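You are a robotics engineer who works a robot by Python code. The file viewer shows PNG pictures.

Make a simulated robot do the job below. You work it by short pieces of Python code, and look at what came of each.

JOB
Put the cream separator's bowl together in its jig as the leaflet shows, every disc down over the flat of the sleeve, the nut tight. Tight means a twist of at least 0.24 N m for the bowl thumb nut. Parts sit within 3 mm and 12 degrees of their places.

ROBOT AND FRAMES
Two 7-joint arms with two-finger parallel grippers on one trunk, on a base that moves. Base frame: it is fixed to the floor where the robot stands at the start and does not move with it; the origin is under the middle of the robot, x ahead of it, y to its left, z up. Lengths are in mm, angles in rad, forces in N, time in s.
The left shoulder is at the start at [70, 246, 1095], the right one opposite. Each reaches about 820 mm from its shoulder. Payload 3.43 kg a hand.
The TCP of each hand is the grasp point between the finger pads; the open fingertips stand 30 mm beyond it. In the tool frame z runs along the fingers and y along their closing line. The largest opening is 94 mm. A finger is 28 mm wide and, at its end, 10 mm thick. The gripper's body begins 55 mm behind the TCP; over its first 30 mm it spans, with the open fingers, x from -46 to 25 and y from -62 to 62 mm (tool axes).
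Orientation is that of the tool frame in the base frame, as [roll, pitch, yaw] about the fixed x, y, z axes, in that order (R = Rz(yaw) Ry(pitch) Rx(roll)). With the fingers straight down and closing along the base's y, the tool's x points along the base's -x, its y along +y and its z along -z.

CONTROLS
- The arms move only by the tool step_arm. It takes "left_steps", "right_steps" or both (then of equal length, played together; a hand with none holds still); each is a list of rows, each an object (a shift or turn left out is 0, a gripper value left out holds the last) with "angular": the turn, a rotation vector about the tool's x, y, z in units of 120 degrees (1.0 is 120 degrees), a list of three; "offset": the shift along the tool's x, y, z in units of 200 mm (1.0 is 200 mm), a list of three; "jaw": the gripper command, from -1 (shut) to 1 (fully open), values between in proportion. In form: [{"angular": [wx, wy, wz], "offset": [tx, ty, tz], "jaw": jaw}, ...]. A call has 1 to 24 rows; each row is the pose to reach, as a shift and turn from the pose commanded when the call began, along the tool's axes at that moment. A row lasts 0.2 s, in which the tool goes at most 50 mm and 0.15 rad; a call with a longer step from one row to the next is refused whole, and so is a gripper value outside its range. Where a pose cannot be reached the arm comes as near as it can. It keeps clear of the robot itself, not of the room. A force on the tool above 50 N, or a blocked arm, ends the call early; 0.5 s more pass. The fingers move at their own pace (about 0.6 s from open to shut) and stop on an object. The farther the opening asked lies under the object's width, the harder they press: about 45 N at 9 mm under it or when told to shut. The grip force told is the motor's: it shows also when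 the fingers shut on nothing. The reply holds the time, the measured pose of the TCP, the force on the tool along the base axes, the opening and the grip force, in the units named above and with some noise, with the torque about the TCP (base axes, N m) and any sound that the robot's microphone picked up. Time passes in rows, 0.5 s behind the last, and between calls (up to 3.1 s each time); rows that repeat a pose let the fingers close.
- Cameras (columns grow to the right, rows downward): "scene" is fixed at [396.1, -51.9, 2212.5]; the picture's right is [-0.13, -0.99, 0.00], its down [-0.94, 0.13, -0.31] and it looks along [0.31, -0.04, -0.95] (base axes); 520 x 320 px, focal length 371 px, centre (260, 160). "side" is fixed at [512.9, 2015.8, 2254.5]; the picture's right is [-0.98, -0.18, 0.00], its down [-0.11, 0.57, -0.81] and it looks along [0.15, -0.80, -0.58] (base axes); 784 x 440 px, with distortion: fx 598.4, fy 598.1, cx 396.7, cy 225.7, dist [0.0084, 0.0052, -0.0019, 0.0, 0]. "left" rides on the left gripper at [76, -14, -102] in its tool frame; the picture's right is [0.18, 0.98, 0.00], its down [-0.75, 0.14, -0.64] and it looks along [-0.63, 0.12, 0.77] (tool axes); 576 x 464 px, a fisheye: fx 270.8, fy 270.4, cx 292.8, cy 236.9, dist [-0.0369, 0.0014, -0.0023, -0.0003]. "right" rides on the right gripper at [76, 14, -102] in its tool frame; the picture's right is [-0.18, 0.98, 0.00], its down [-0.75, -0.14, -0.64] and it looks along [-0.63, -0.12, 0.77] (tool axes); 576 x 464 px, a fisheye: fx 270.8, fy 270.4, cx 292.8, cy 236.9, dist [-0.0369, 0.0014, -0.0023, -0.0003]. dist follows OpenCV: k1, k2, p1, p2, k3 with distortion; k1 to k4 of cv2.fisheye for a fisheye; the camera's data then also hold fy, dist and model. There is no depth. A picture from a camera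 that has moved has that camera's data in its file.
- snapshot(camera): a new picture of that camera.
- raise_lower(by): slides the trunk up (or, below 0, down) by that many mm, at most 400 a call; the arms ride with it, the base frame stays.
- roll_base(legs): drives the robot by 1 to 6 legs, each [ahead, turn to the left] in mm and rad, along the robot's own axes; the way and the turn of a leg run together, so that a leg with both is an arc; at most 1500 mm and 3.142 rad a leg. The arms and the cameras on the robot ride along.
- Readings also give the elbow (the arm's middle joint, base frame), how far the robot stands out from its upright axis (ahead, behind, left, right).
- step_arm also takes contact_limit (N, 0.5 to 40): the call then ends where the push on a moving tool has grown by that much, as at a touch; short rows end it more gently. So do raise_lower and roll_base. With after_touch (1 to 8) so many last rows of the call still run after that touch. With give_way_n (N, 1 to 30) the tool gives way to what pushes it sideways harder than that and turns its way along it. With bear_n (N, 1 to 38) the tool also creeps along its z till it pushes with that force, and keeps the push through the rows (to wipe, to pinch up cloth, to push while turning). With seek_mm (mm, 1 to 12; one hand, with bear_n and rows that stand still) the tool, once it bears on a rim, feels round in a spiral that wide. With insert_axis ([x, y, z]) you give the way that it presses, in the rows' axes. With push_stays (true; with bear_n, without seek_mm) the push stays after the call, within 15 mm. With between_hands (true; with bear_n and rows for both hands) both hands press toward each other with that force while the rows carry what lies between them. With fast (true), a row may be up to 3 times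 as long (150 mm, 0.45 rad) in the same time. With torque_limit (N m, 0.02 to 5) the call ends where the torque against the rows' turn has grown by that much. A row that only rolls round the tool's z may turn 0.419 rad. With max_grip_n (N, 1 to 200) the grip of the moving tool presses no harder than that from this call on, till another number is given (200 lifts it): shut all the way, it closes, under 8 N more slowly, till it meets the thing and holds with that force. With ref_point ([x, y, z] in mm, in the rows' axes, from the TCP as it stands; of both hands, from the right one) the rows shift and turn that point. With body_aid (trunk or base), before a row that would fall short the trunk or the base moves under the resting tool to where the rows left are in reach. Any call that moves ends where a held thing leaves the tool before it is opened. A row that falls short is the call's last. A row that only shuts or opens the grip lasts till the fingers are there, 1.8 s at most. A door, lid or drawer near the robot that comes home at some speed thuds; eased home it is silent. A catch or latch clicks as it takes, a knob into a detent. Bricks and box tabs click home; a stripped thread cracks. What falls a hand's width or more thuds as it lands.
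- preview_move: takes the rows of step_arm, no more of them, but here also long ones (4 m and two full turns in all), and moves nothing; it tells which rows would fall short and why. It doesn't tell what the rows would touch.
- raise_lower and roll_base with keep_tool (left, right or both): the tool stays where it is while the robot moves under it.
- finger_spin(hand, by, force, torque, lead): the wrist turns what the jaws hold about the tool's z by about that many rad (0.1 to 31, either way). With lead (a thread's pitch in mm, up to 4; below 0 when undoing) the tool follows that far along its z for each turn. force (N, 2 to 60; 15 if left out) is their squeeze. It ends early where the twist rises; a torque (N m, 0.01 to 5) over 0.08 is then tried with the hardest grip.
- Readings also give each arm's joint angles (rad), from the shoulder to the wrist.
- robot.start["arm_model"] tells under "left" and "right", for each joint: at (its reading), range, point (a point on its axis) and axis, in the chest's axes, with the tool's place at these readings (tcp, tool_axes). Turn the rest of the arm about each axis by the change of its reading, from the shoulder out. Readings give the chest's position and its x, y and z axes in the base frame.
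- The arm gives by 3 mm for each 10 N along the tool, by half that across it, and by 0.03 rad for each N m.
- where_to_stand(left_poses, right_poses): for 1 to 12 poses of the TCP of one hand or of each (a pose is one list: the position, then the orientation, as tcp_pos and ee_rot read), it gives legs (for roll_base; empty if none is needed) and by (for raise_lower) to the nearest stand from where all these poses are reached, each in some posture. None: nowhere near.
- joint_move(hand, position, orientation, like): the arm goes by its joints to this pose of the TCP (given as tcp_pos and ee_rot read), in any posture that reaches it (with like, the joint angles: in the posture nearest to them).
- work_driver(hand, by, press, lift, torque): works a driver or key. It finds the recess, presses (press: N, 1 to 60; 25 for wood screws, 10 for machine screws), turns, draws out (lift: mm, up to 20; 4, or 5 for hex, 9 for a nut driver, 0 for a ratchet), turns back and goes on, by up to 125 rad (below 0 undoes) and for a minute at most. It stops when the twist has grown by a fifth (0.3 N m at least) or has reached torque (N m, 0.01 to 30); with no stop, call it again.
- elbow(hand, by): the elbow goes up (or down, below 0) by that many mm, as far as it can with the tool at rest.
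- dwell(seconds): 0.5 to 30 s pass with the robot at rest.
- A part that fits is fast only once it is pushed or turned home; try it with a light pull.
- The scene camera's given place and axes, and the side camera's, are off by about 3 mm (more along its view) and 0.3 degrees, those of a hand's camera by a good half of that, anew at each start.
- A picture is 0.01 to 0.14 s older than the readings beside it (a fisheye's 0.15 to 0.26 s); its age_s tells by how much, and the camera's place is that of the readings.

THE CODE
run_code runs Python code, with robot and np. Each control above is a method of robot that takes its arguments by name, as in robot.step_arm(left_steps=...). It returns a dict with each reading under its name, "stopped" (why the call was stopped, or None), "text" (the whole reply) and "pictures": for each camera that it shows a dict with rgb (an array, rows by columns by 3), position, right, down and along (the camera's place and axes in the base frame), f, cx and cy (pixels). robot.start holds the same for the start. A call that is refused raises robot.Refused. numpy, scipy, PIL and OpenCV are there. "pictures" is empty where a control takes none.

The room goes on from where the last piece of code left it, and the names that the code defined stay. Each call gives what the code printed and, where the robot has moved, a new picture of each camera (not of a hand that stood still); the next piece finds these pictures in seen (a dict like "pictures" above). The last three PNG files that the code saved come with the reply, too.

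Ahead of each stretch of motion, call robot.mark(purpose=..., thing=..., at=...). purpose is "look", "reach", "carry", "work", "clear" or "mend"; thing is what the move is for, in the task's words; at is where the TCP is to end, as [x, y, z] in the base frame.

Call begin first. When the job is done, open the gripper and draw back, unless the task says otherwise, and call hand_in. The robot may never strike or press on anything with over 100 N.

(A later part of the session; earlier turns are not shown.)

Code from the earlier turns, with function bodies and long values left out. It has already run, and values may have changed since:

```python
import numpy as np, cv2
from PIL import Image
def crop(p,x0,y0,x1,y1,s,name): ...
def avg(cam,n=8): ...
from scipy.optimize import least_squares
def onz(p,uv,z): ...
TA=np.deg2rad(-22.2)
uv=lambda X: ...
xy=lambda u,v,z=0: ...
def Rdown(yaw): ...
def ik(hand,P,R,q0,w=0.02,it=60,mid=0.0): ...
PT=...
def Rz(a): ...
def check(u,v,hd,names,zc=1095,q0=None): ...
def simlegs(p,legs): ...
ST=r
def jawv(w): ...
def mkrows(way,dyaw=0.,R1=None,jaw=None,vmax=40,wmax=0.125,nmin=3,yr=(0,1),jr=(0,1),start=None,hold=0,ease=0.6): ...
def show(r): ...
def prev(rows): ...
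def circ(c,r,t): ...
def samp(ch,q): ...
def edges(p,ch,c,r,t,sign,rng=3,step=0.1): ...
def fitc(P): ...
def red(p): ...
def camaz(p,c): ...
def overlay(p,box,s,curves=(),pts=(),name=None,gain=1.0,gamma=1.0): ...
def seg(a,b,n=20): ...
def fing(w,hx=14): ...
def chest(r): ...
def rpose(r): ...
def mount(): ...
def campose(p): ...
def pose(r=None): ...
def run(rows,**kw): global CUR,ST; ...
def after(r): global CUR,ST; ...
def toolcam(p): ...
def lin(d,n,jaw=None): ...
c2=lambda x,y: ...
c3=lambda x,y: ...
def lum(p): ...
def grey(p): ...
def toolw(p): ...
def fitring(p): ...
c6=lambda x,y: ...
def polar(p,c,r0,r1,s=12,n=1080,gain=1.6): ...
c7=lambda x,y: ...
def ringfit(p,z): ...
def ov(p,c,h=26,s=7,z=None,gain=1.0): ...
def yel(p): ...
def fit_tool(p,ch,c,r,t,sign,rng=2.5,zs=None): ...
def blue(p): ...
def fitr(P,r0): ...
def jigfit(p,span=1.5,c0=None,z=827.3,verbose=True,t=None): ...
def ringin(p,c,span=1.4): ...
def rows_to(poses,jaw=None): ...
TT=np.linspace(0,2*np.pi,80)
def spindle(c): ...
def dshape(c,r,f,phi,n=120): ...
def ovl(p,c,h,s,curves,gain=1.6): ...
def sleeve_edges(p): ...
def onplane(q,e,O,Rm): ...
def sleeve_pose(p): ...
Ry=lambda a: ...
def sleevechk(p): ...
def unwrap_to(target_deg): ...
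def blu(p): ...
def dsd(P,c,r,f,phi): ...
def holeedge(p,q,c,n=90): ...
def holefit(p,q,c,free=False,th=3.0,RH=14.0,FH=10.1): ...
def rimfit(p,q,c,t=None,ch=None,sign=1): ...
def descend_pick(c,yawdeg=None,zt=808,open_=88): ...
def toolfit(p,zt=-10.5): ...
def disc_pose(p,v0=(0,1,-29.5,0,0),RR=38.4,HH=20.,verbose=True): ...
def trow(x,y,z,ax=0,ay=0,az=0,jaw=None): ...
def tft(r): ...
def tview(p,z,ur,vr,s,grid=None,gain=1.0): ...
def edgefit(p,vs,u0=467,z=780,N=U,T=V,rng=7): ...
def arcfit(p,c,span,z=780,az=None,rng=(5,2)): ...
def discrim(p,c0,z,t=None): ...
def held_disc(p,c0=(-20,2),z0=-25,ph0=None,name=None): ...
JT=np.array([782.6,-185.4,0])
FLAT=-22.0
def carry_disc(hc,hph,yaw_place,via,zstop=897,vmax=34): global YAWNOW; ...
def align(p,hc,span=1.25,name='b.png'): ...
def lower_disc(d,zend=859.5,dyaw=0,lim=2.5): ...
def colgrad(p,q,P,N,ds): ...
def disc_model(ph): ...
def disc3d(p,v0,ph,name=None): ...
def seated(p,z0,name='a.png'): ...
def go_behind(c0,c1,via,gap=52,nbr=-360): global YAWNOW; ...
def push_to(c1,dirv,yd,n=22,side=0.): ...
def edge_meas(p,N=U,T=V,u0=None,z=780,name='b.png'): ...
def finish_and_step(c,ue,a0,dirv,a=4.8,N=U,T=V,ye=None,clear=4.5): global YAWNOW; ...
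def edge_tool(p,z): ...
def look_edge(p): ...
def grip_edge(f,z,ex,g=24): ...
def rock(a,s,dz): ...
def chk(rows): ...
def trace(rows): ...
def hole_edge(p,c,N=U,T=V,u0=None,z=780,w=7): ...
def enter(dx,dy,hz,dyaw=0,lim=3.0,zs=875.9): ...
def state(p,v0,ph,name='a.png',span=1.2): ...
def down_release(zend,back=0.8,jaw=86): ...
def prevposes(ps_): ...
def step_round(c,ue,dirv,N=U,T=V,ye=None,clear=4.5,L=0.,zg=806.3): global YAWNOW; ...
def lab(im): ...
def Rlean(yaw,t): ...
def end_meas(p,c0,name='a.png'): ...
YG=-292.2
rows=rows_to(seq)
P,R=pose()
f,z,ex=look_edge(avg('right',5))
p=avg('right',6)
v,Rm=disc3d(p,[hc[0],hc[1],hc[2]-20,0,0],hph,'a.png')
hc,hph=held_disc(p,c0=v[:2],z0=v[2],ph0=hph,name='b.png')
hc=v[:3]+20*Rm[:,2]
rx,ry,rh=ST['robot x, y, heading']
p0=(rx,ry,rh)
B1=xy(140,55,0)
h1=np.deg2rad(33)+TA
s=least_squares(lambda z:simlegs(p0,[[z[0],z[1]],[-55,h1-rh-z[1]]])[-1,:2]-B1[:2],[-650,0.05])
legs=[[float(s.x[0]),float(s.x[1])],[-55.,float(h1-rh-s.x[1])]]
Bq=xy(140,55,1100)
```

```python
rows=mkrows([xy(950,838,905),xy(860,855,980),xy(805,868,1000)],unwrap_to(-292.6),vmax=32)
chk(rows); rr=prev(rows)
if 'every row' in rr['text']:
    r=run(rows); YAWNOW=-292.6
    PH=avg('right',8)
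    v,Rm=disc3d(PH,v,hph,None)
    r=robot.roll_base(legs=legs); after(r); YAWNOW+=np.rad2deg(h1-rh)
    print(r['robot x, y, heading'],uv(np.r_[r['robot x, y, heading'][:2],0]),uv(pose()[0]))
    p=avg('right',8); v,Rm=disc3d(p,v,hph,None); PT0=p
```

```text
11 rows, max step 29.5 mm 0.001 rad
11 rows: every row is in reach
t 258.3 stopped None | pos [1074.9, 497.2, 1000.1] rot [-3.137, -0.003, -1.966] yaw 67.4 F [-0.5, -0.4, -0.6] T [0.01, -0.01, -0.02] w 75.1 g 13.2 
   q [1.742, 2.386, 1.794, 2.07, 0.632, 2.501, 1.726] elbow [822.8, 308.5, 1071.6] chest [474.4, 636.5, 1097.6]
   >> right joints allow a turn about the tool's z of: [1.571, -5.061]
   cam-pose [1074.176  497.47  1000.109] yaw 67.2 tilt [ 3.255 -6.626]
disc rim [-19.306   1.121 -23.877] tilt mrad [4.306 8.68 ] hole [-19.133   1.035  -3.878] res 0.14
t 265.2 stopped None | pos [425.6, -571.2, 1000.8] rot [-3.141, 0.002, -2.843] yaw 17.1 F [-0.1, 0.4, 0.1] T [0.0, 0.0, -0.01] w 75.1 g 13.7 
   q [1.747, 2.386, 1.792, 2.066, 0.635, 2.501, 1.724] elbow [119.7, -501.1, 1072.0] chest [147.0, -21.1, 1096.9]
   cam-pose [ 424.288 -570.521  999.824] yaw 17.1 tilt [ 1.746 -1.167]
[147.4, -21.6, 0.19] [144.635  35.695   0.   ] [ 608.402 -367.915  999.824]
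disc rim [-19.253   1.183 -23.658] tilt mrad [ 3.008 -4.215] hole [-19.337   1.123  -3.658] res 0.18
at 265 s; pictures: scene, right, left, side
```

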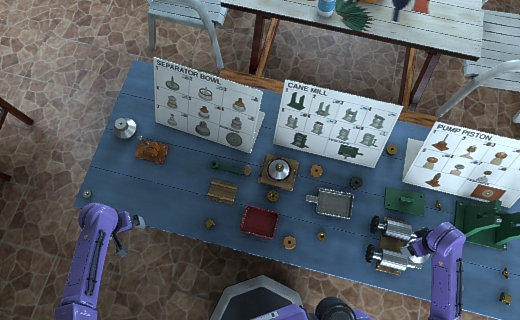

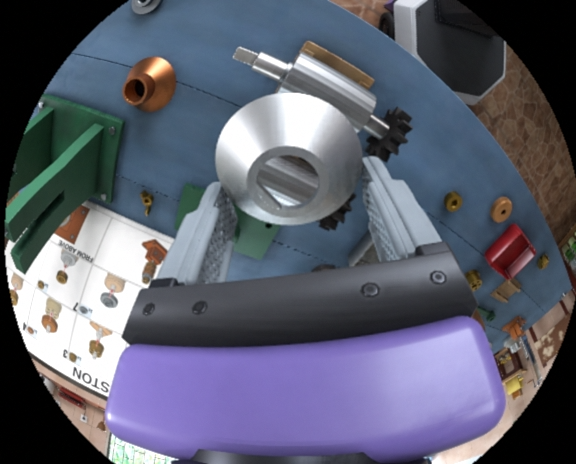

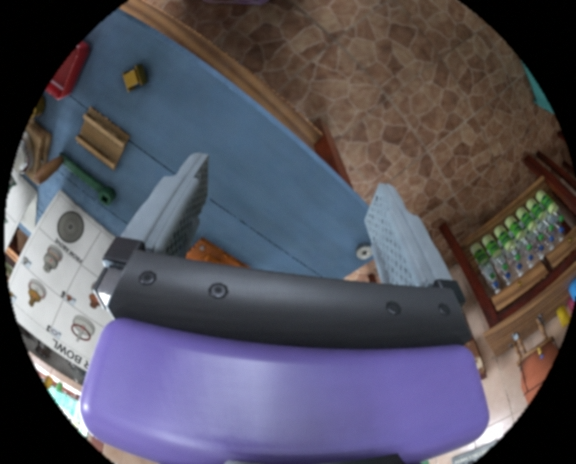

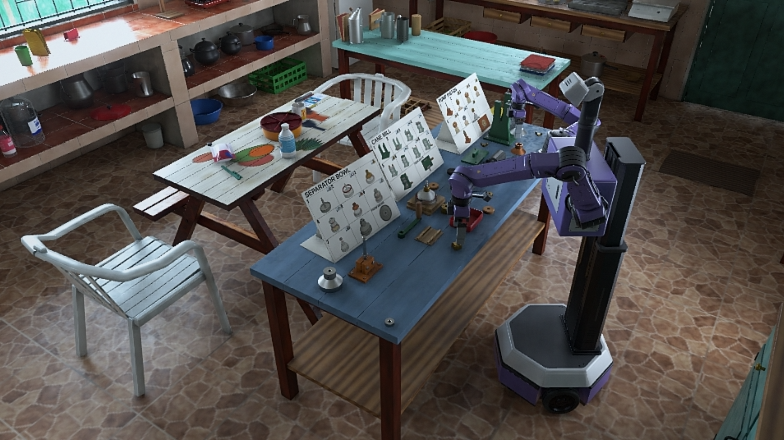

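```python
hc=v[:3]+20*Rm[:,2]; yaw_place=FLAT-hph; print(yaw_place,YAWNOW)
Rg=Rdown(np.deg2rad(yaw_place)); T=JT+[0.8,0,0]-Rg@np.array([-hc[0],hc[1]-1.6,0]); P,R=pose()
d=(T-P)*[1,1,0]; dn=d/np.linalg.norm(d)
rows=mkrows([P*[1,1,0]+d*0.55+[0,0,975],T-dn*25+[0,0,953],T+[0,0,944],T+[0,0,925],T+[0,0,894]],unwrap_to(yaw_place),vmax=34,yr=(0.02,0.8))
chk(rows); rr=prev(rows)
if 'every row' in rr['text']:
    r=run(rows); YAWNOW=yaw_place
    p=avg('right',8)
    v,Rm=disc3d(p,[hc[0],hc[1],hc[2]-20,0,0],hph,'a.png'); hc=v[:3]+20*Rm[:,2]
    h,jc=align(p,hc)
```

```text
-319.0 -342.8773009609458
23 rows, max step 33.9 mm 0.030 rad
23 rows: every row is in reach
t 270.4 stopped None | pos [798.2, -171.1, 894.9] rot [3.14, 0.0, -2.421] yaw 41.3 F [0.9, -0.2, 0.3] T [0.02, 0.02, -0.01] w 75.1 g 13.3 
   q [1.682, 0.714, 1.353, 1.255, 1.154, 1.759, 2.594] elbow [527.5, -369.4, 1118.0] chest [148.5, -19.2, 1098.3]
   >> right joints allow a turn about the tool's z of: [0.349, -5.585]
   cam-pose [ 798.016 -170.187  895.826] yaw 41.2 tilt [-0.784 -0.536]
disc rim [-19.284   1.144 -23.867] tilt mrad [ 3.496 -1.631] hole [-19.317   1.074  -3.867] res 0.19
jig free (array([ 781.686, -183.485,   49.114]), np.float64(0.0752293131788555)) fixed r [ 782.667 -182.953  827.3  ]
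hole [ 782.781 -182.116  891.977] off [0.114 0.837] in tool [-0.638  0.555]
at 270 s; pictures: scene, right, side, a.png, b.png
```

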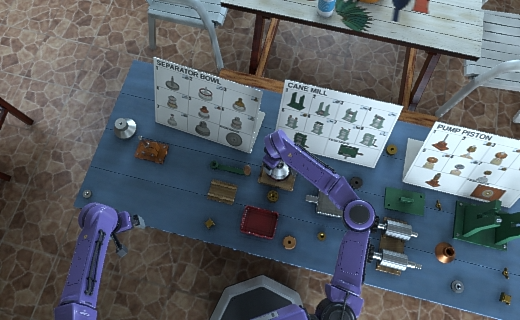

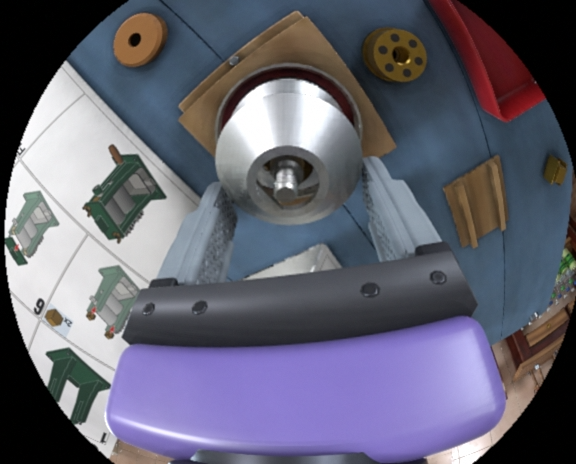

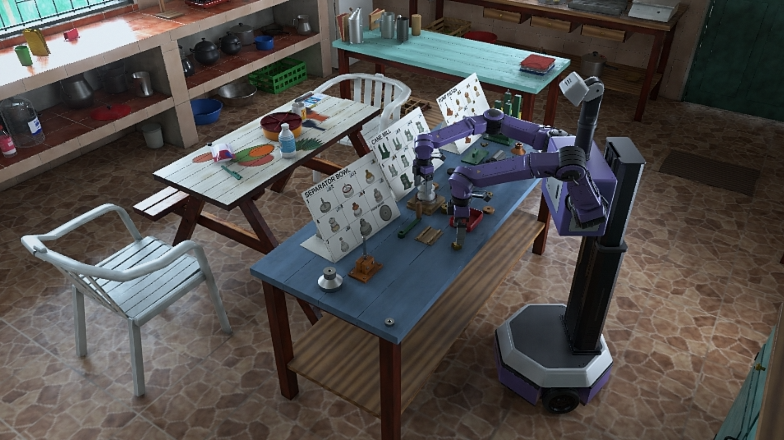

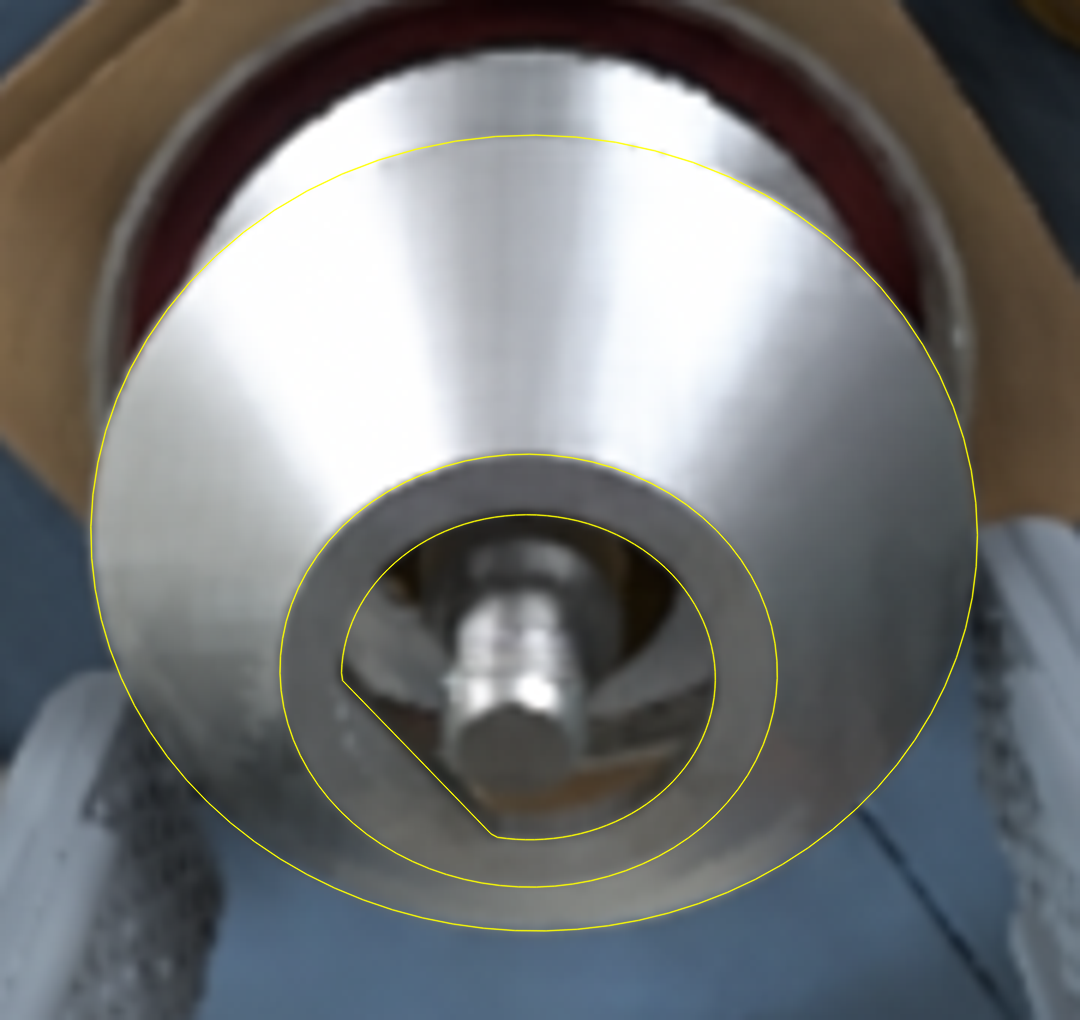

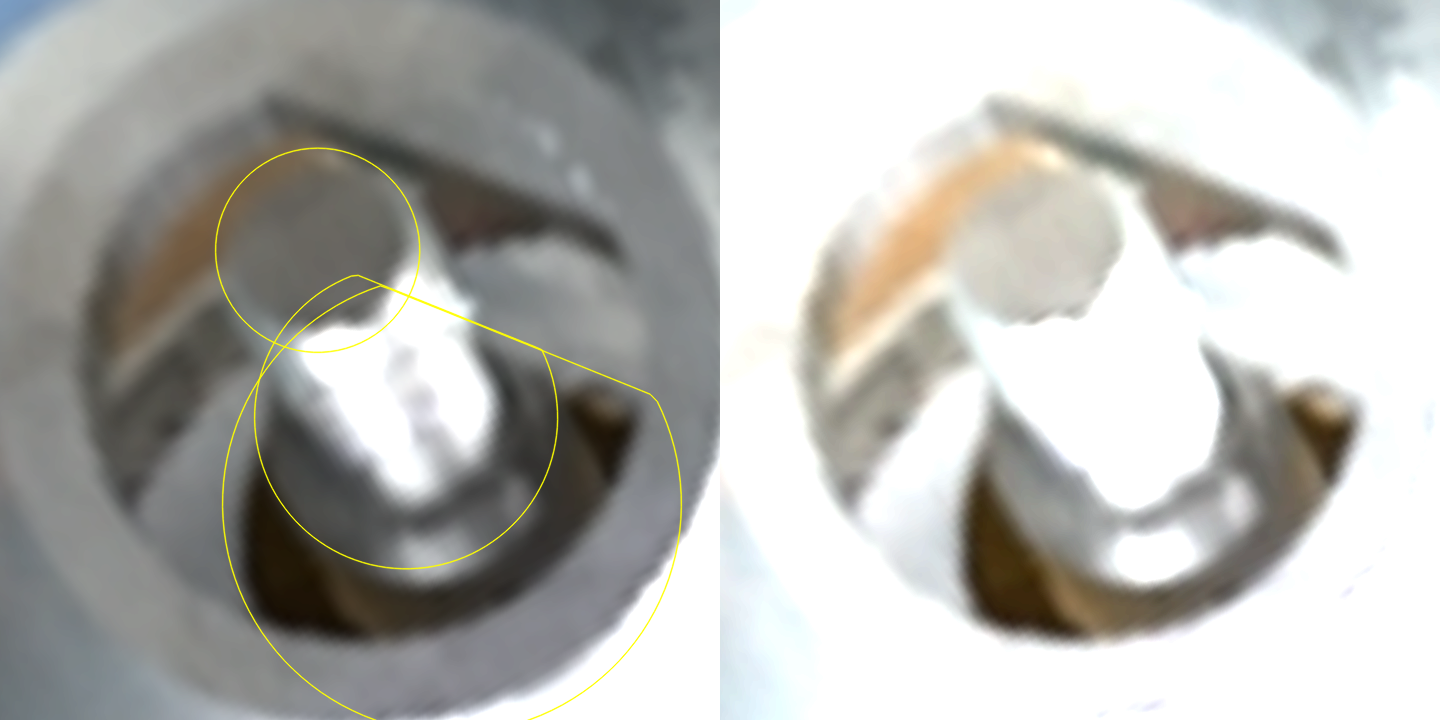

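```python
robot.mark(purpose='carry',thing='disc (fifth) over the sleeve flat',at=[797,-173,867])
P,R=pose(); d=(R[:,0]*1.9-R[:,1]*0.8)*[1,1,0]; Rg=Rz(np.deg2rad(-0.2))@R
r=run(rows_to([(np.r_[(P+d*g)[:2],z],Rg) for g,z in ((0.4,894.3),(0.85,892),(1,889.6),(1,888.3))]))
p=avg('right',8); h,jc=align(p,hc)
```

```text
t 271.5 stopped None | pos [796.0, -172.6, 887.8] rot [3.14, -0.001, -2.43] yaw 40.8 F [-0.4, 0.2, -0.6] T [0.0, -0.03, -0.02] w 75.1 g 13.0 
   q [1.667, 0.719, 1.354, 1.258, 1.152, 1.742, 2.611] elbow [527.0, -367.1, 1115.3] chest [148.5, -19.2, 1098.3]
   >> right joints allow a turn about the tool's z of: [0.349, -5.585]
   cam-pose [ 795.81  -174.185  887.014] yaw 40.7 tilt [-0.572 -1.22 ]
jig free (array([ 779.041, -185.507,   48.892]), np.float64(0.10081944042592639)) fixed r [ 780.247 -184.825  827.3  ]
hole [ 780.464 -185.973  883.17 ] off [ 0.217 -1.149] in tool [ 0.585 -1.012]
at 271 s; pictures: scene, right, side, b.png
```

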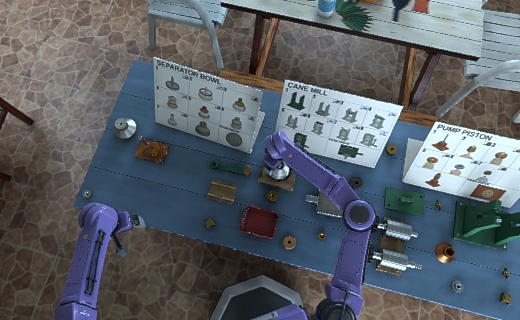

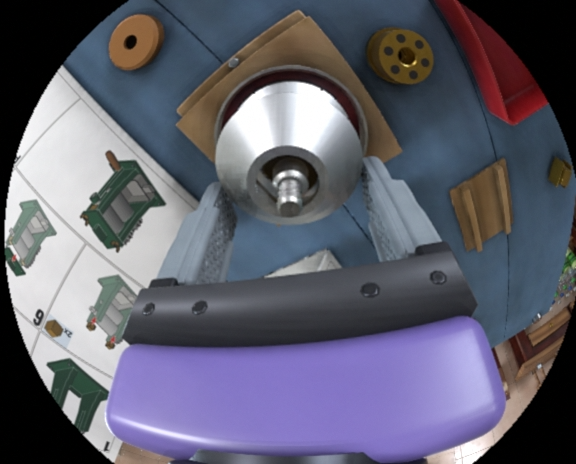

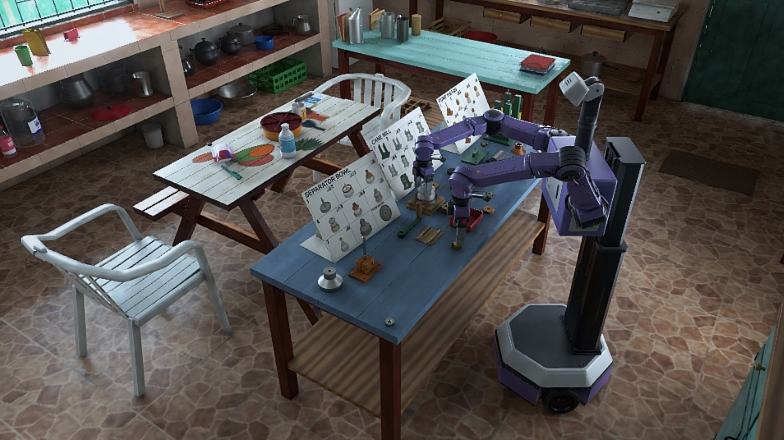

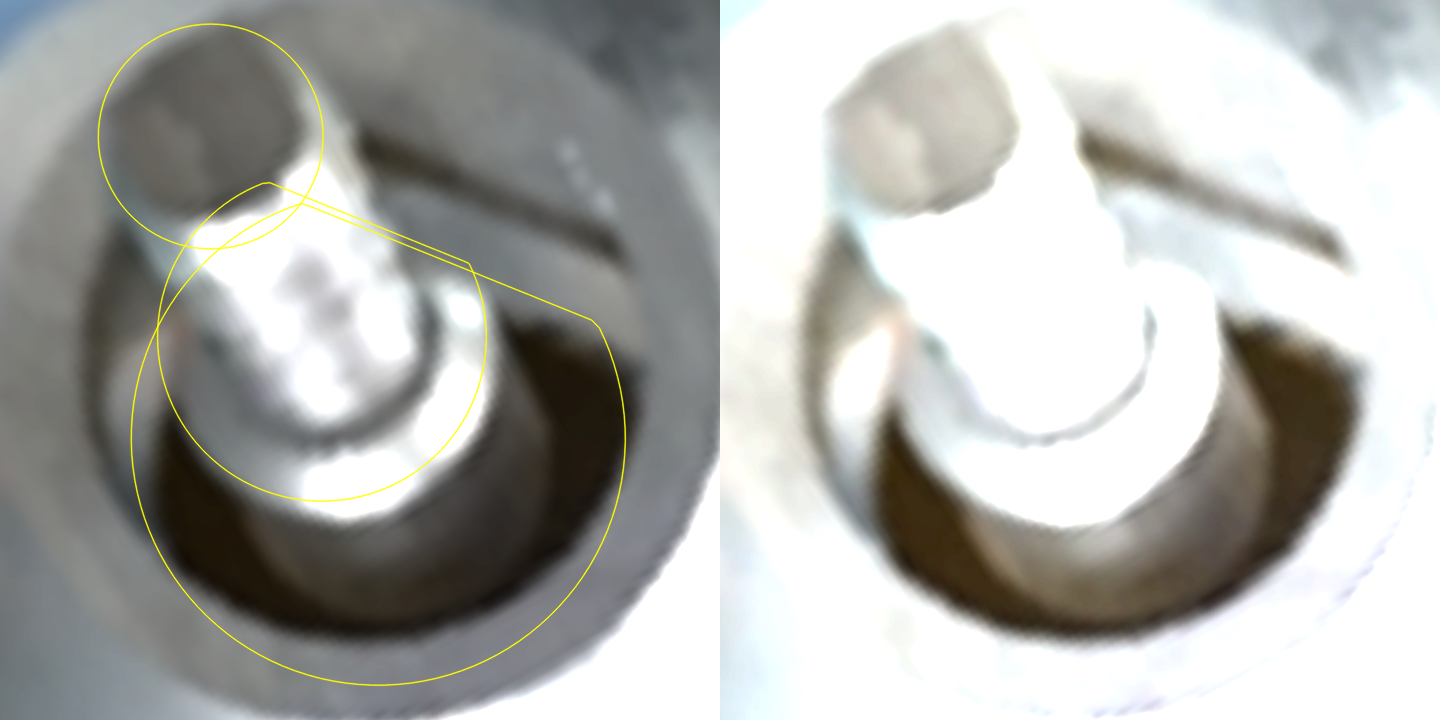

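```python
P,R=pose(); ex=R[:,0]*[1,1,0]; d=(R[:,0]*0.9+R[:,1]*0.7)*[1,1,0]
r=run(rows_to([(np.r_[(P+d*g+ex*s)[:2],z],R) for g,s,z in ((0.8,0,886.3),(1,0,885),(1,0,883.5),(1,0,882.2),(1,0.3,880.7),(1,0.7,879.2),(1,0.7,877.6),(1,0.4,875.5))]),contact_limit=3)
p=avg('right',6); v,Rm=state(p,v,hph)
```

```text
t 273.4 stopped stopped in row 7 (right hand): the force on the tool changed by as much as was asked; the commanded pose now lies on the row's line, as far along as the tool got | pos [794.8, -173.9, 882.3] rot [3.14, -0.001, -2.43] yaw 40.8 F [0.7, 0.0, 0.4] T [0.01, 0.02, 0.02] w 75.0 g 12.7 
   q [1.656, 0.724, 1.354, 1.267, 1.152, 1.728, 2.62] elbow [524.8, -369.8, 1115.2] chest [148.4, -19.1, 1098.3]
   >> right joints allow a turn about the tool's z of: [0.349, -5.585]
   >> stopped in row 7 (right hand): the force on the tool changed by as much as was asked; the commanded pose now lies on the row's line, as far along as the tool got
   cam-pose [ 794.977 -173.455  880.938] yaw 40.8 tilt [-1.563 -1.454]
disc rim [-19.495   1.175 -23.669] tilt mrad [ 8.416 42.571] hole [-18.643   1.007  -3.688] res 0.19
hole under [ 780.073 -184.936  874.293] off tool [ 2.021 -0.357] axis [0.039 0.023 0.999] rim [ 779.405 -185.325  857.311]
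at 273 s; pictures: scene, right, side, a.png
```

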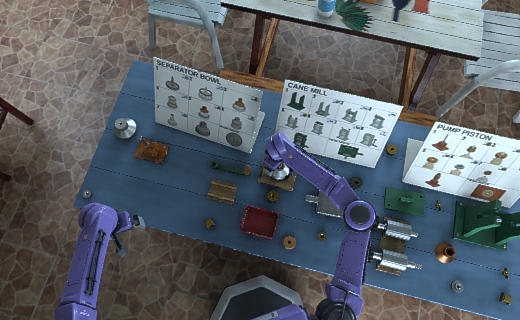

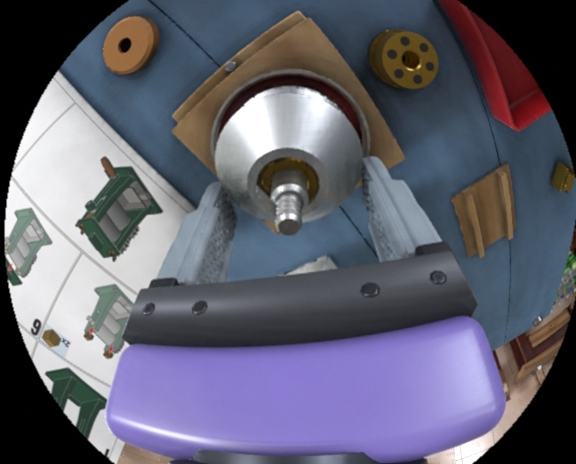

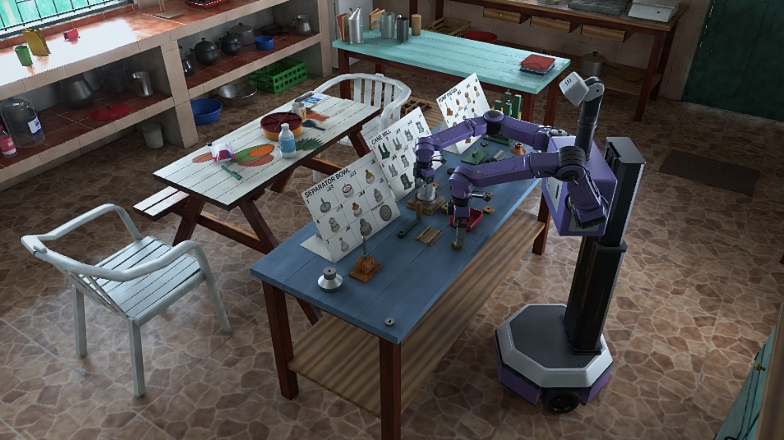

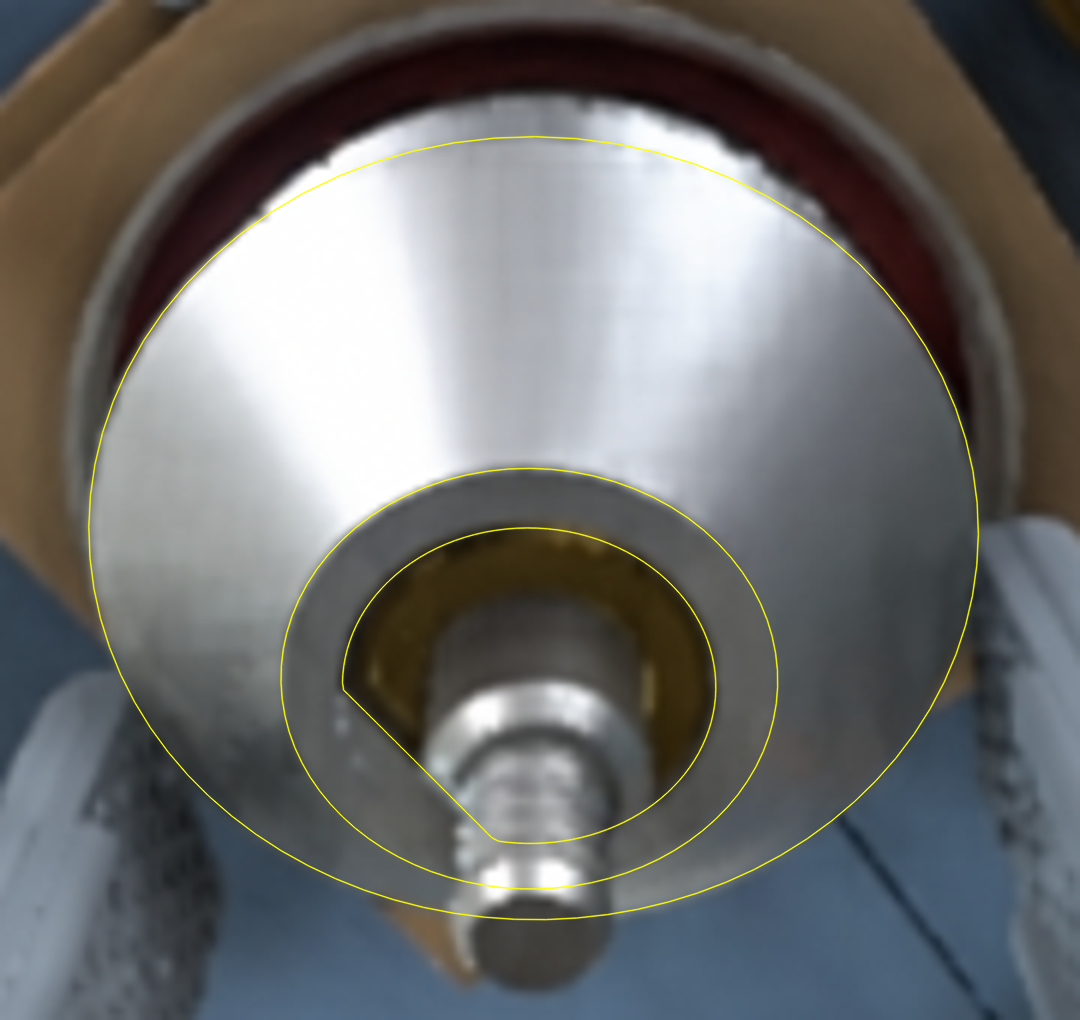

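```python
P,R=pose(); d=(R[:,1]*0.7+R[:,0]*0.1)*[1,1,0]
r=run(rows_to([(P+d*g+[0,0,dz],R) for g,dz in ((0.8,0.2),(1,-0.3),(1,-1.5),(1,-3),(1,-4.6),(0.9,-6.2))]),contact_limit=3.5)
p=avg('right',6); v,Rm=state(p,v,hph)
```

```text
t 275.0 stopped None | pos [795.7, -173.9, 875.8] rot [3.14, -0.001, -2.43] yaw 40.8 F [-0.1, -0.6, -0.4] T [-0.03, -0.02, -0.01] w 75.0 g 13.1 
   q [1.646, 0.726, 1.354, 1.269, 1.152, 1.716, 2.627] elbow [528.9, -372.3, 1109.7] chest [148.5, -19.2, 1098.3]
   >> right joints allow a turn about the tool's z of: [0.349, -5.585]
   cam-pose [ 794.581 -174.259  876.086] yaw 40.8 tilt [-3.34   0.227]
disc rim [-19.535   1.228 -23.158] tilt mrad [ 6.687 90.267] hole [-17.732   1.095  -3.24 ] res 0.17
hole under [ 780.198 -185.17   869.904] off tool [1.747 0.077] axis [0.076 0.054 0.996] rim [ 778.907 -186.081  852.977]
at 275 s; pictures: scene, right, side, a.png
```

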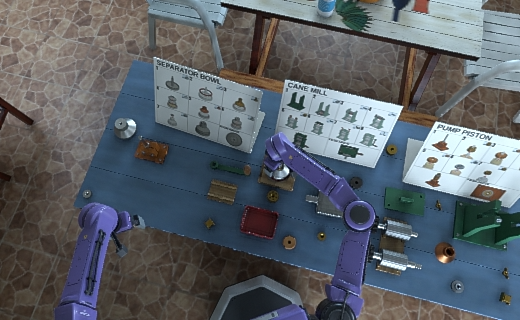

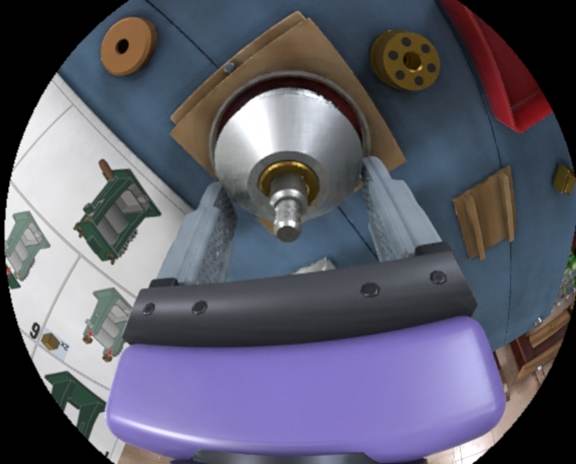

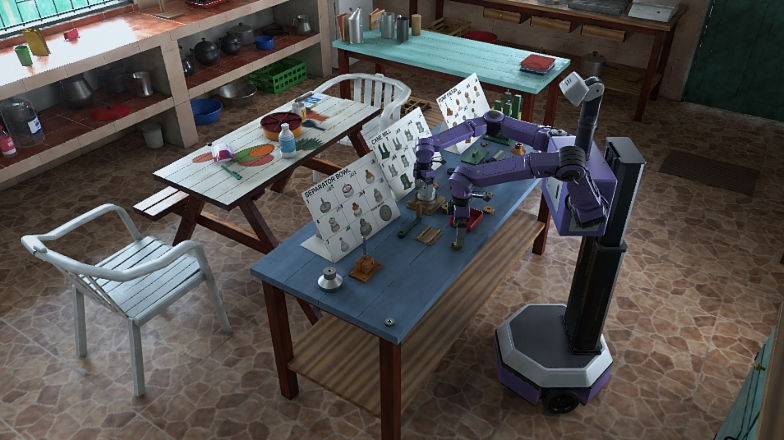

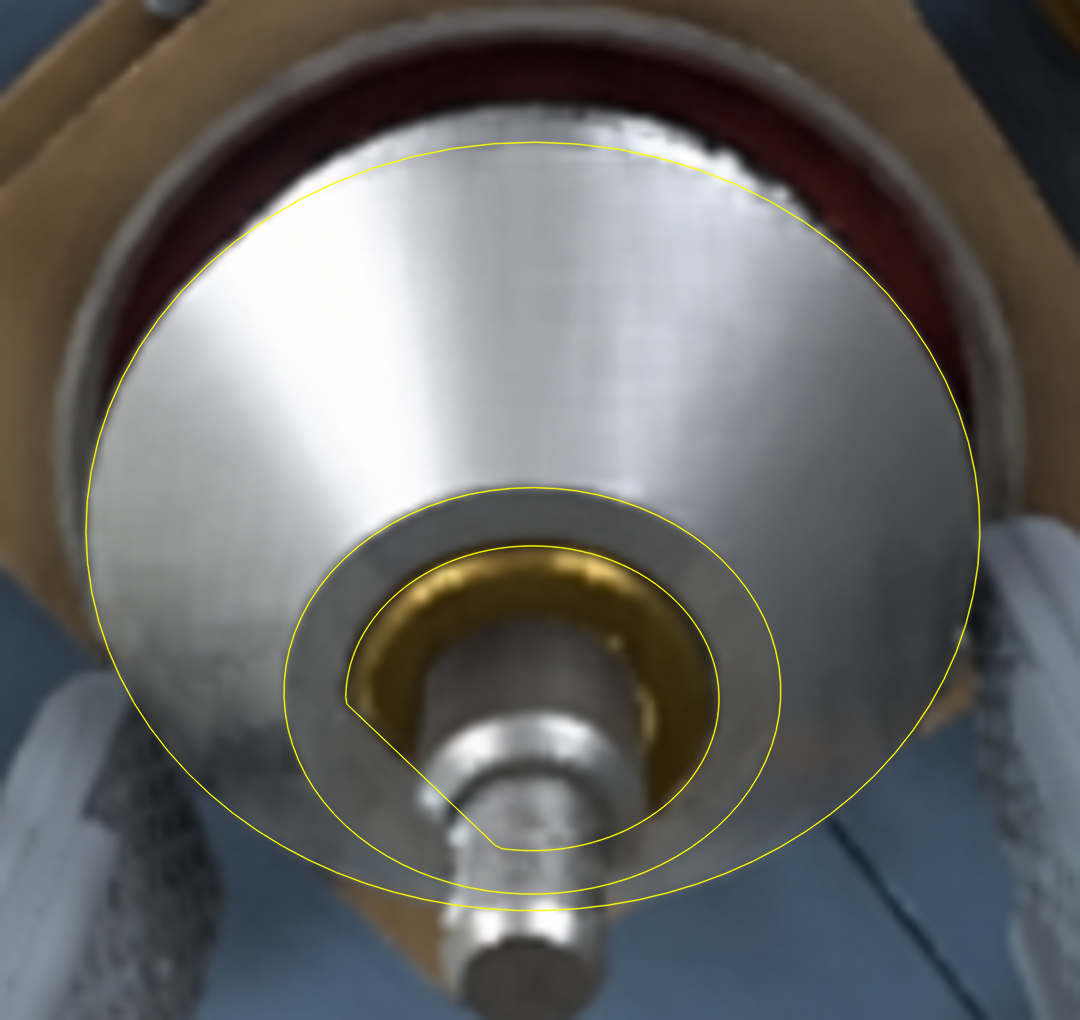

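```python
r=down_release(866.6,back=1.4)
p=avg('right',4); v,Rm=state(p,v,hph,None)
if abs(v[4])<0.12:
    robot.mark(purpose='clear',thing='disc (fifth)',at=[float(k) for k in pose()[0]])
    r=run([{'jaw':jawv(86)}]); p=avg('right',8); c=seated(p,841.2)
Image.fromarray(np.hstack([crop(PT0,(100,30,220,150),7) if False else cv2.resize(PT0['rgb'][40:130,105:195],None,fx=10,fy=10,interpolation=cv2.INTER_CUBIC)])).save('b.png')
```

```text
t 276.1 stopped None | pos [796.1, -172.7, 865.3] rot [3.14, -0.001, -2.429] yaw 40.8 F [0.7, 0.0, 0.1] T [0.02, 0.0, 0.03] w 75.0 g 13.2 
   q [1.628, 0.717, 1.354, 1.255, 1.152, 1.698, 2.63] elbow [528.3, -370.0, 1105.0] chest [148.4, -19.2, 1098.3]
   >> right joints allow a turn about the tool's z of: [0.349, -5.585]
   cam-pose [ 794.705 -172.654  867.465] yaw 40.8 tilt [-2.667 -1.44 ]
disc rim [-19.715   1.26  -23.278] tilt mrad [ 5.953 60.792] hole [-18.5     1.141  -3.315] res 0.22
hole under [ 779.795 -184.002  861.211] off tool [ 1.09  -0.089] axis [0.053 0.037 0.998] rim [ 778.903 -184.626  844.246]
t 276.7 stopped None | pos [796.4, -174.4, 866.6] rot [3.14, -0.001, -2.429] yaw 40.8 F [-0.1, 0.2, 0.2] T [0.0, 0.0, 0.03] w 85.7 g 0.0 
   q [1.627, 0.717, 1.354, 1.253, 1.152, 1.696, 2.63] elbow [528.3, -370.0, 1105.0] chest [148.5, -19.1, 1098.3]
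   >> right joints allow a turn about the tool's z of: [0.349, -5.585]
   cam-pose [ 795.578 -173.243  867.244] yaw 40.8 tilt [-1.497 -1.429]
jig free (array([ 780.824, -183.978,   49.706]), np.float64(0.1525360280846506)) fixed r [ 781.165 -183.791  827.3  ]
disc rim [-19.546   1.504 -24.932] tilt mrad [-3.267 11.988] hole [-19.306   1.569  -4.934] res 0.37
seated rim at [ 779.754 -184.9    842.352] off [-1.411 -1.109] axis [0.008 0.012 1.   ]
at 277 s; pictures: scene, right, side, a.png, b.png
```

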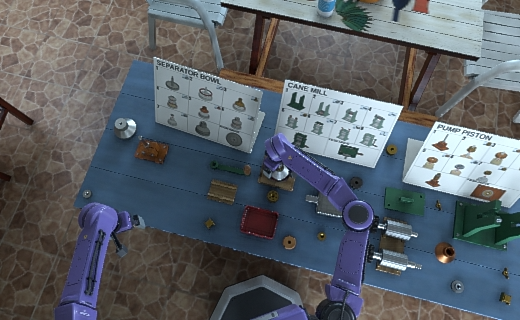

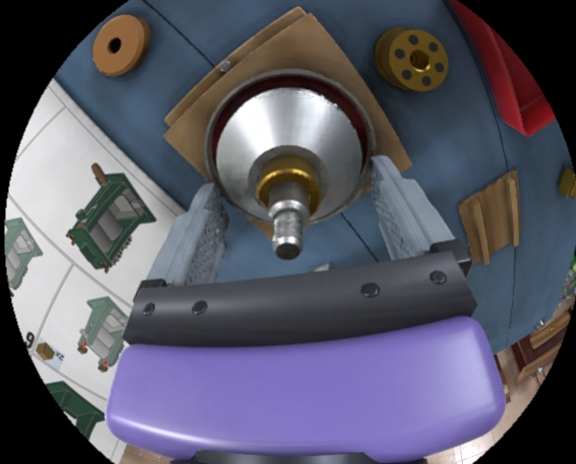

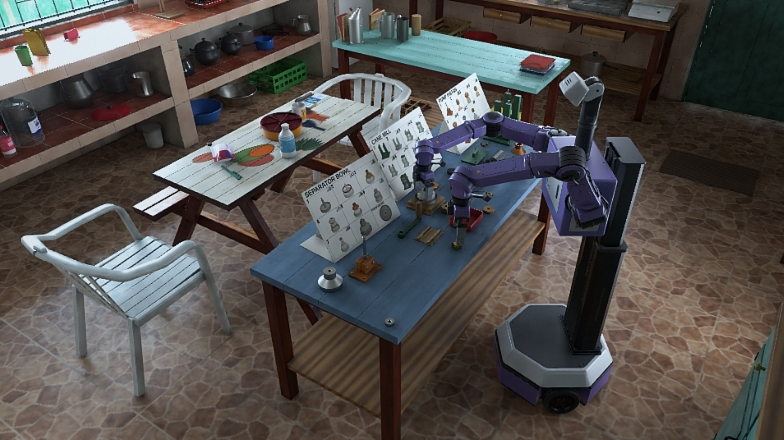

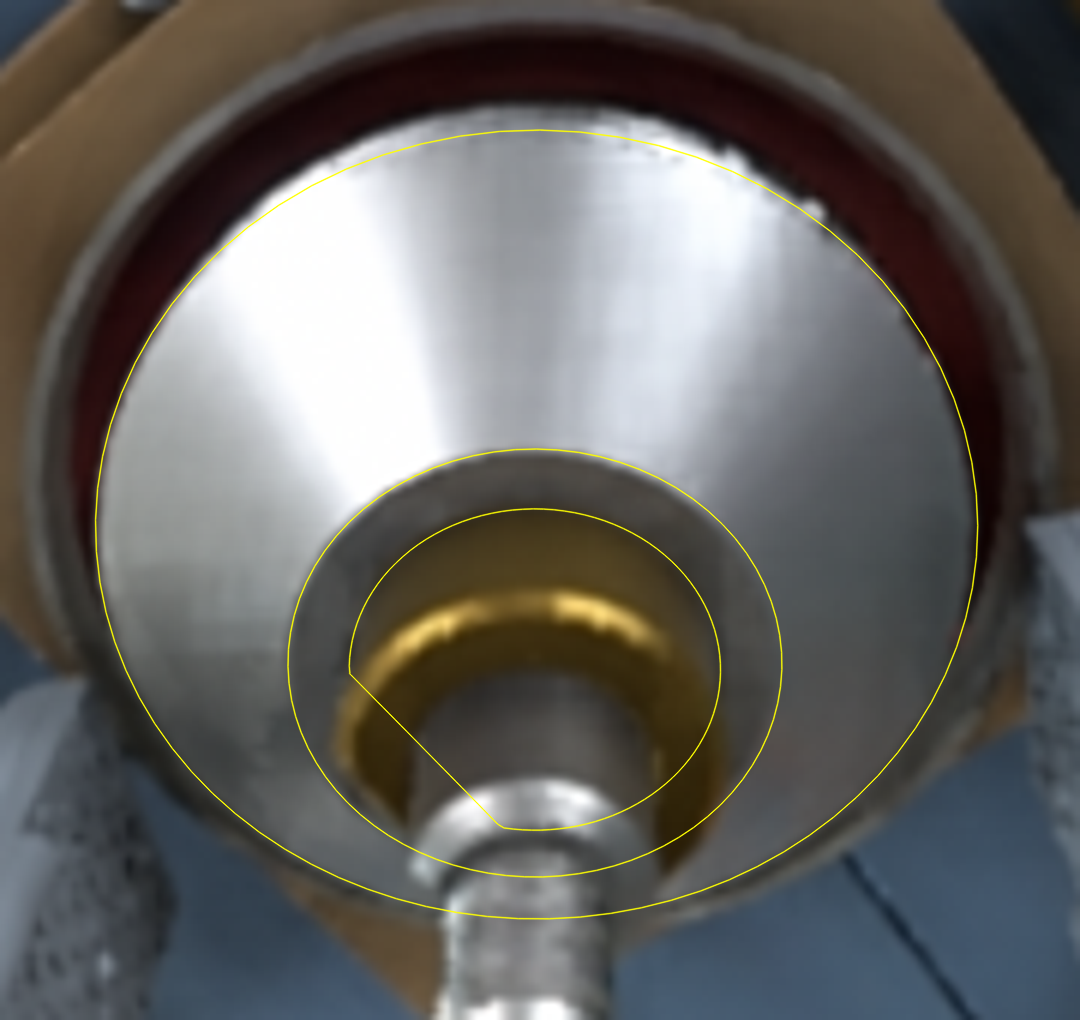

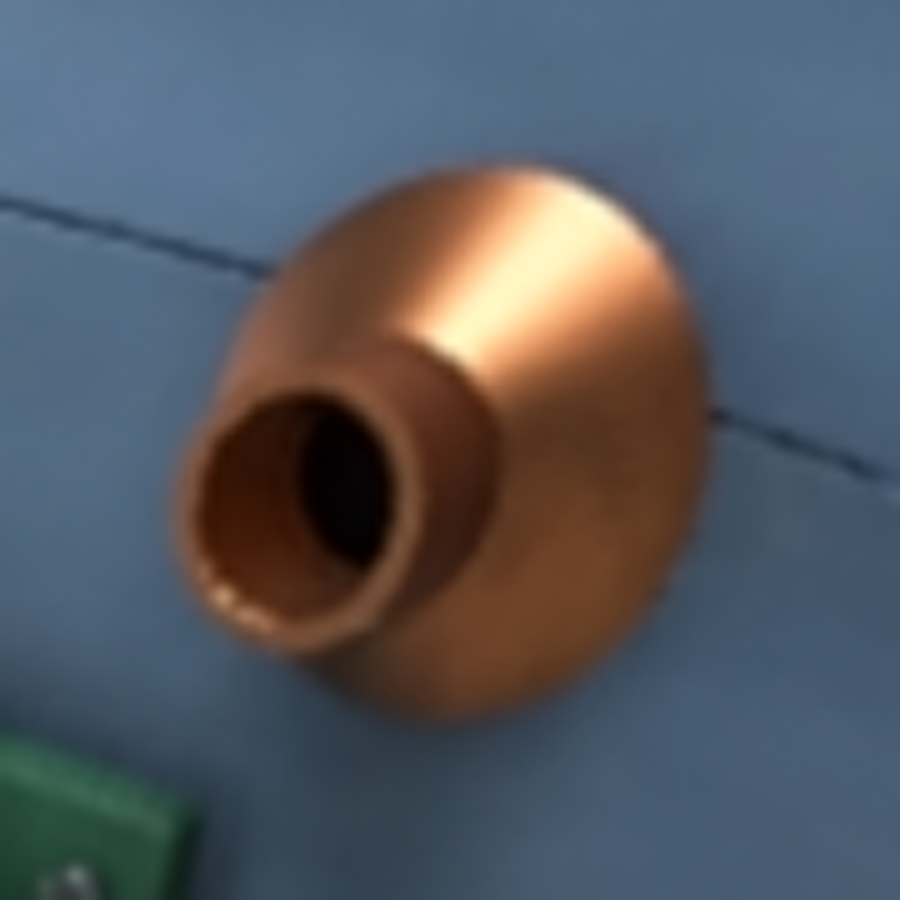

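```python
def circfit(p,c0,r0,t,z,rngs=(3,1.5,1),fixr=False):
    c=np.array([c0[0],c0[1],z]); r_=r0; Nn=np.stack([np.cos(t),np.sin(t),0*t],1)
    for rg in rngs:
        ds=np.arange(-rg,rg+.01,0.1); g=colgrad(p,p,c+r_*Nn,Nn,ds); Q=c+(r_+ds[g.argmax(0)])[:,None]*Nn
        s=least_squares(lambda w:np.hypot(Q[:,0]-w[0],Q[:,1]-w[1])-(r0 if fixr else w[2]),[c[0],c[1],r_],loss='cauchy',f_scale=0.2); c[:2]=s.x[:2]; r_=r0 if fixr else s.x[2]
    return c,r_,np.median(abs(s.fun))
X=np.array(onz(PT0,np.array([[150.5,84.0]]),780)).reshape(-1)[:3]; az=camaz(PT0,X)
c,r_,e=circfit(PT0,X,38.5,az+np.linspace(-2.1,2.1,90),780,(6,3,1.5)); print('rim',c,uv(c),r_,e)
for z in (812,816,820,824):
    Y=np.array(onz(PT0,np.array([[135.0,91.0]]),z)).reshape(-1)[:3]; c2,r2,e2=circfit(PT0,Y,14.5,np.linspace(0,6.28,60),z,(2,1,1)); print(z,c2-c,r2,e2)
ps=avg('scene',3)
Image.fromarray(np.hstack([tview(PT0,780,(480,900),(-800,-380),2,50,1.3),tview(ps,791,(480,900),(-800,-380),2,50,1.3)])).save('a.png')
```

```text
rim [ 388.072 -755.667  780.   ] [ 644.827 -553.021  780.   ] 38.12301882071292 0.18198800756757905
812 [ 0.988 -4.873 32.   ] 14.392989993923628 0.17994824743360294
816 [ 0.396 -2.376 36.   ] 14.186551595813564 0.1704389615937174
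820 [-0.097  0.117 40.   ] 14.026576873722094 0.16225869439922036
824 [-0.738  2.62  44.   ] 13.790588859097674 0.1331866482288646
at 277 s; pictures: a.png
```

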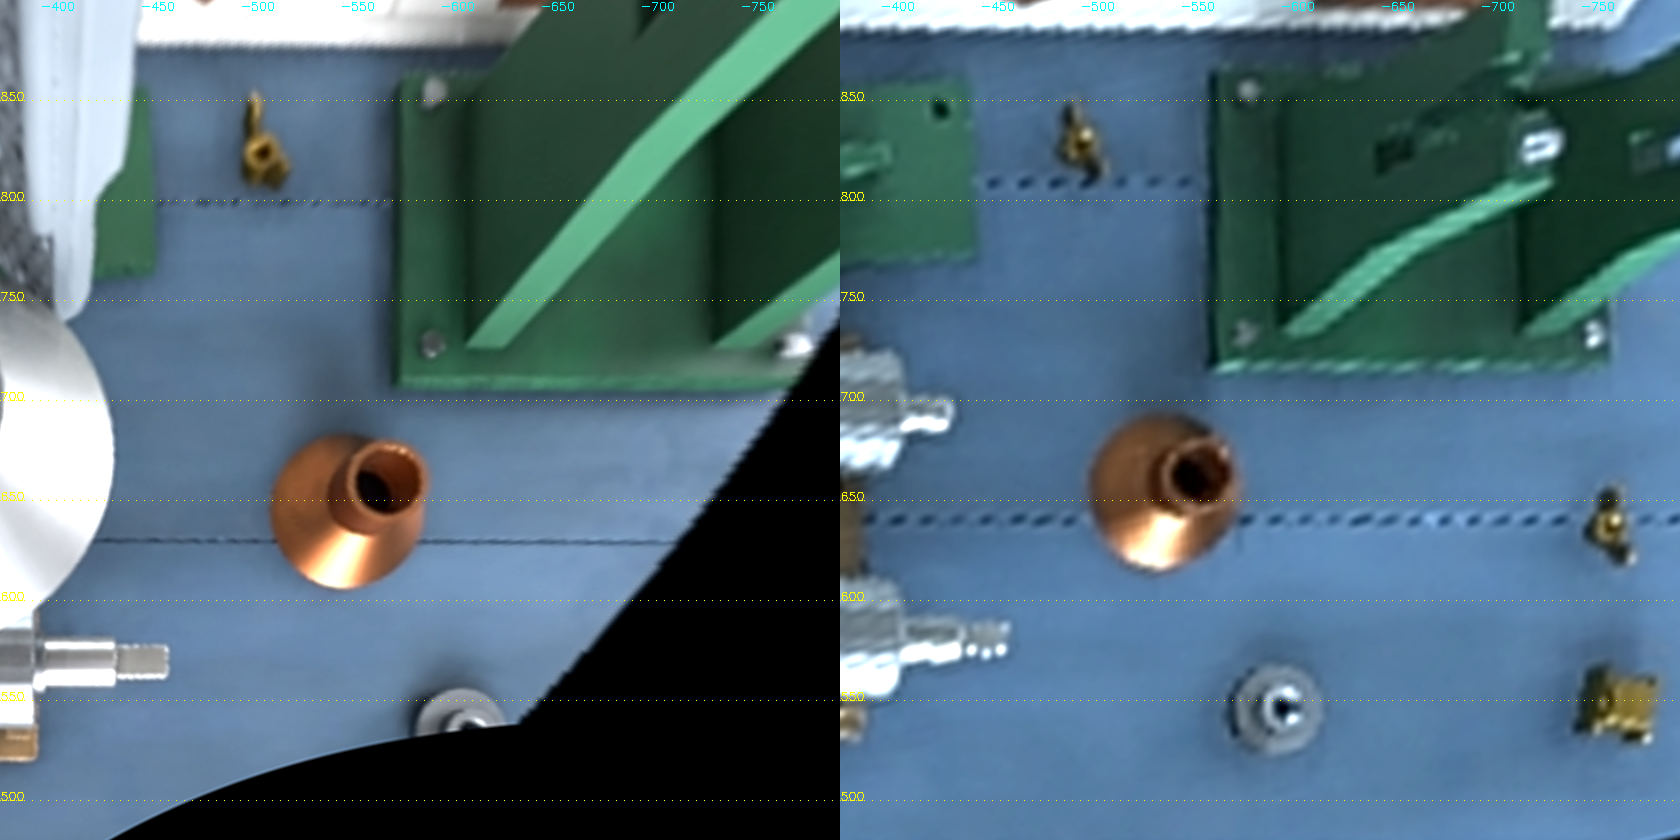

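```python
TD=xy(646,-553,0); P,R=pose(); yt=-322
robot.mark(purpose='reach',thing='top disc',at=[float(TD[0]),float(TD[1]),832.5])
d=(TD-P)*[1,1,0]; dn=d/np.linalg.norm(d)
rows=mkrows([P+[0,0,48],P+dn*35+[0,0,80],P*[1,1,0]+d*0.55+[0,0,945],TD-dn*40+[0,0,905],TD+[0,0,875]],unwrap_to(yt),jaw=56,vmax=40,jr=(0.2,0.6))
chk(rows); rr=prev(rows)
if 'every row' in rr['text']:
    r=run(rows,max_grip_n=25); YAWNOW=yt
    p=avg('right',8); PT1=p
    az=camaz(p,TD); c,r_,e=circfit(p,TD,38.4,az+np.linspace(-2.0,2.0,90),780,(5,2,1)); print('rim',c,uv(c),r_,e)
    for z in (818,820,822):
        c2,r2,e2=circfit(p,c,14.0,np.linspace(0,6.28,60),z,(2,1,1)); print(z,c2-c,r2,e2)
    Image.fromarray(np.hstack([ovl(p,np.r_[c[:2],820],42,10,[],1.5),ovl(p,np.r_[c[:2],820],21,20,[],3.0)])).save('a.png')
```

```text
24 rows, max step 42.7 mm 0.003 rad
24 rows: every row is in reach
t 282.0 stopped None | pos [390.6, -756.9, 870.8] rot [3.139, 0.005, -2.476] yaw 38.1 F [-0.2, -1.4, 0.1] T [0.01, 0.0, -0.01] w 56.0 g 0.0 
   q [1.822, 2.258, 1.452, 1.346, 0.761, 1.965, 1.119] elbow [156.8, -516.5, 1055.5] chest [147.1, -21.0, 1098.1]
   >> right joints allow a turn about the tool's z of: [2.793, -4.189]
   cam-pose [ 389.261 -756.695  872.87 ] yaw 38.0 tilt [3.288 1.198]
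rim [ 385.289 -759.889  780.   ] [ 643.845 -557.982  780.   ] 38.17999575276651 0.12787064536379233
818 [ 0.536  0.184 38.   ] 14.37697746761046 0.1199426673696049
820 [-0.299 -0.236 40.   ] 14.196212024034057 0.11398680856967847
822 [-1.15  -0.625 42.   ] 14.016683426617185 0.15008026274146946
at 282 s; pictures: scene, right, side, a.png
```

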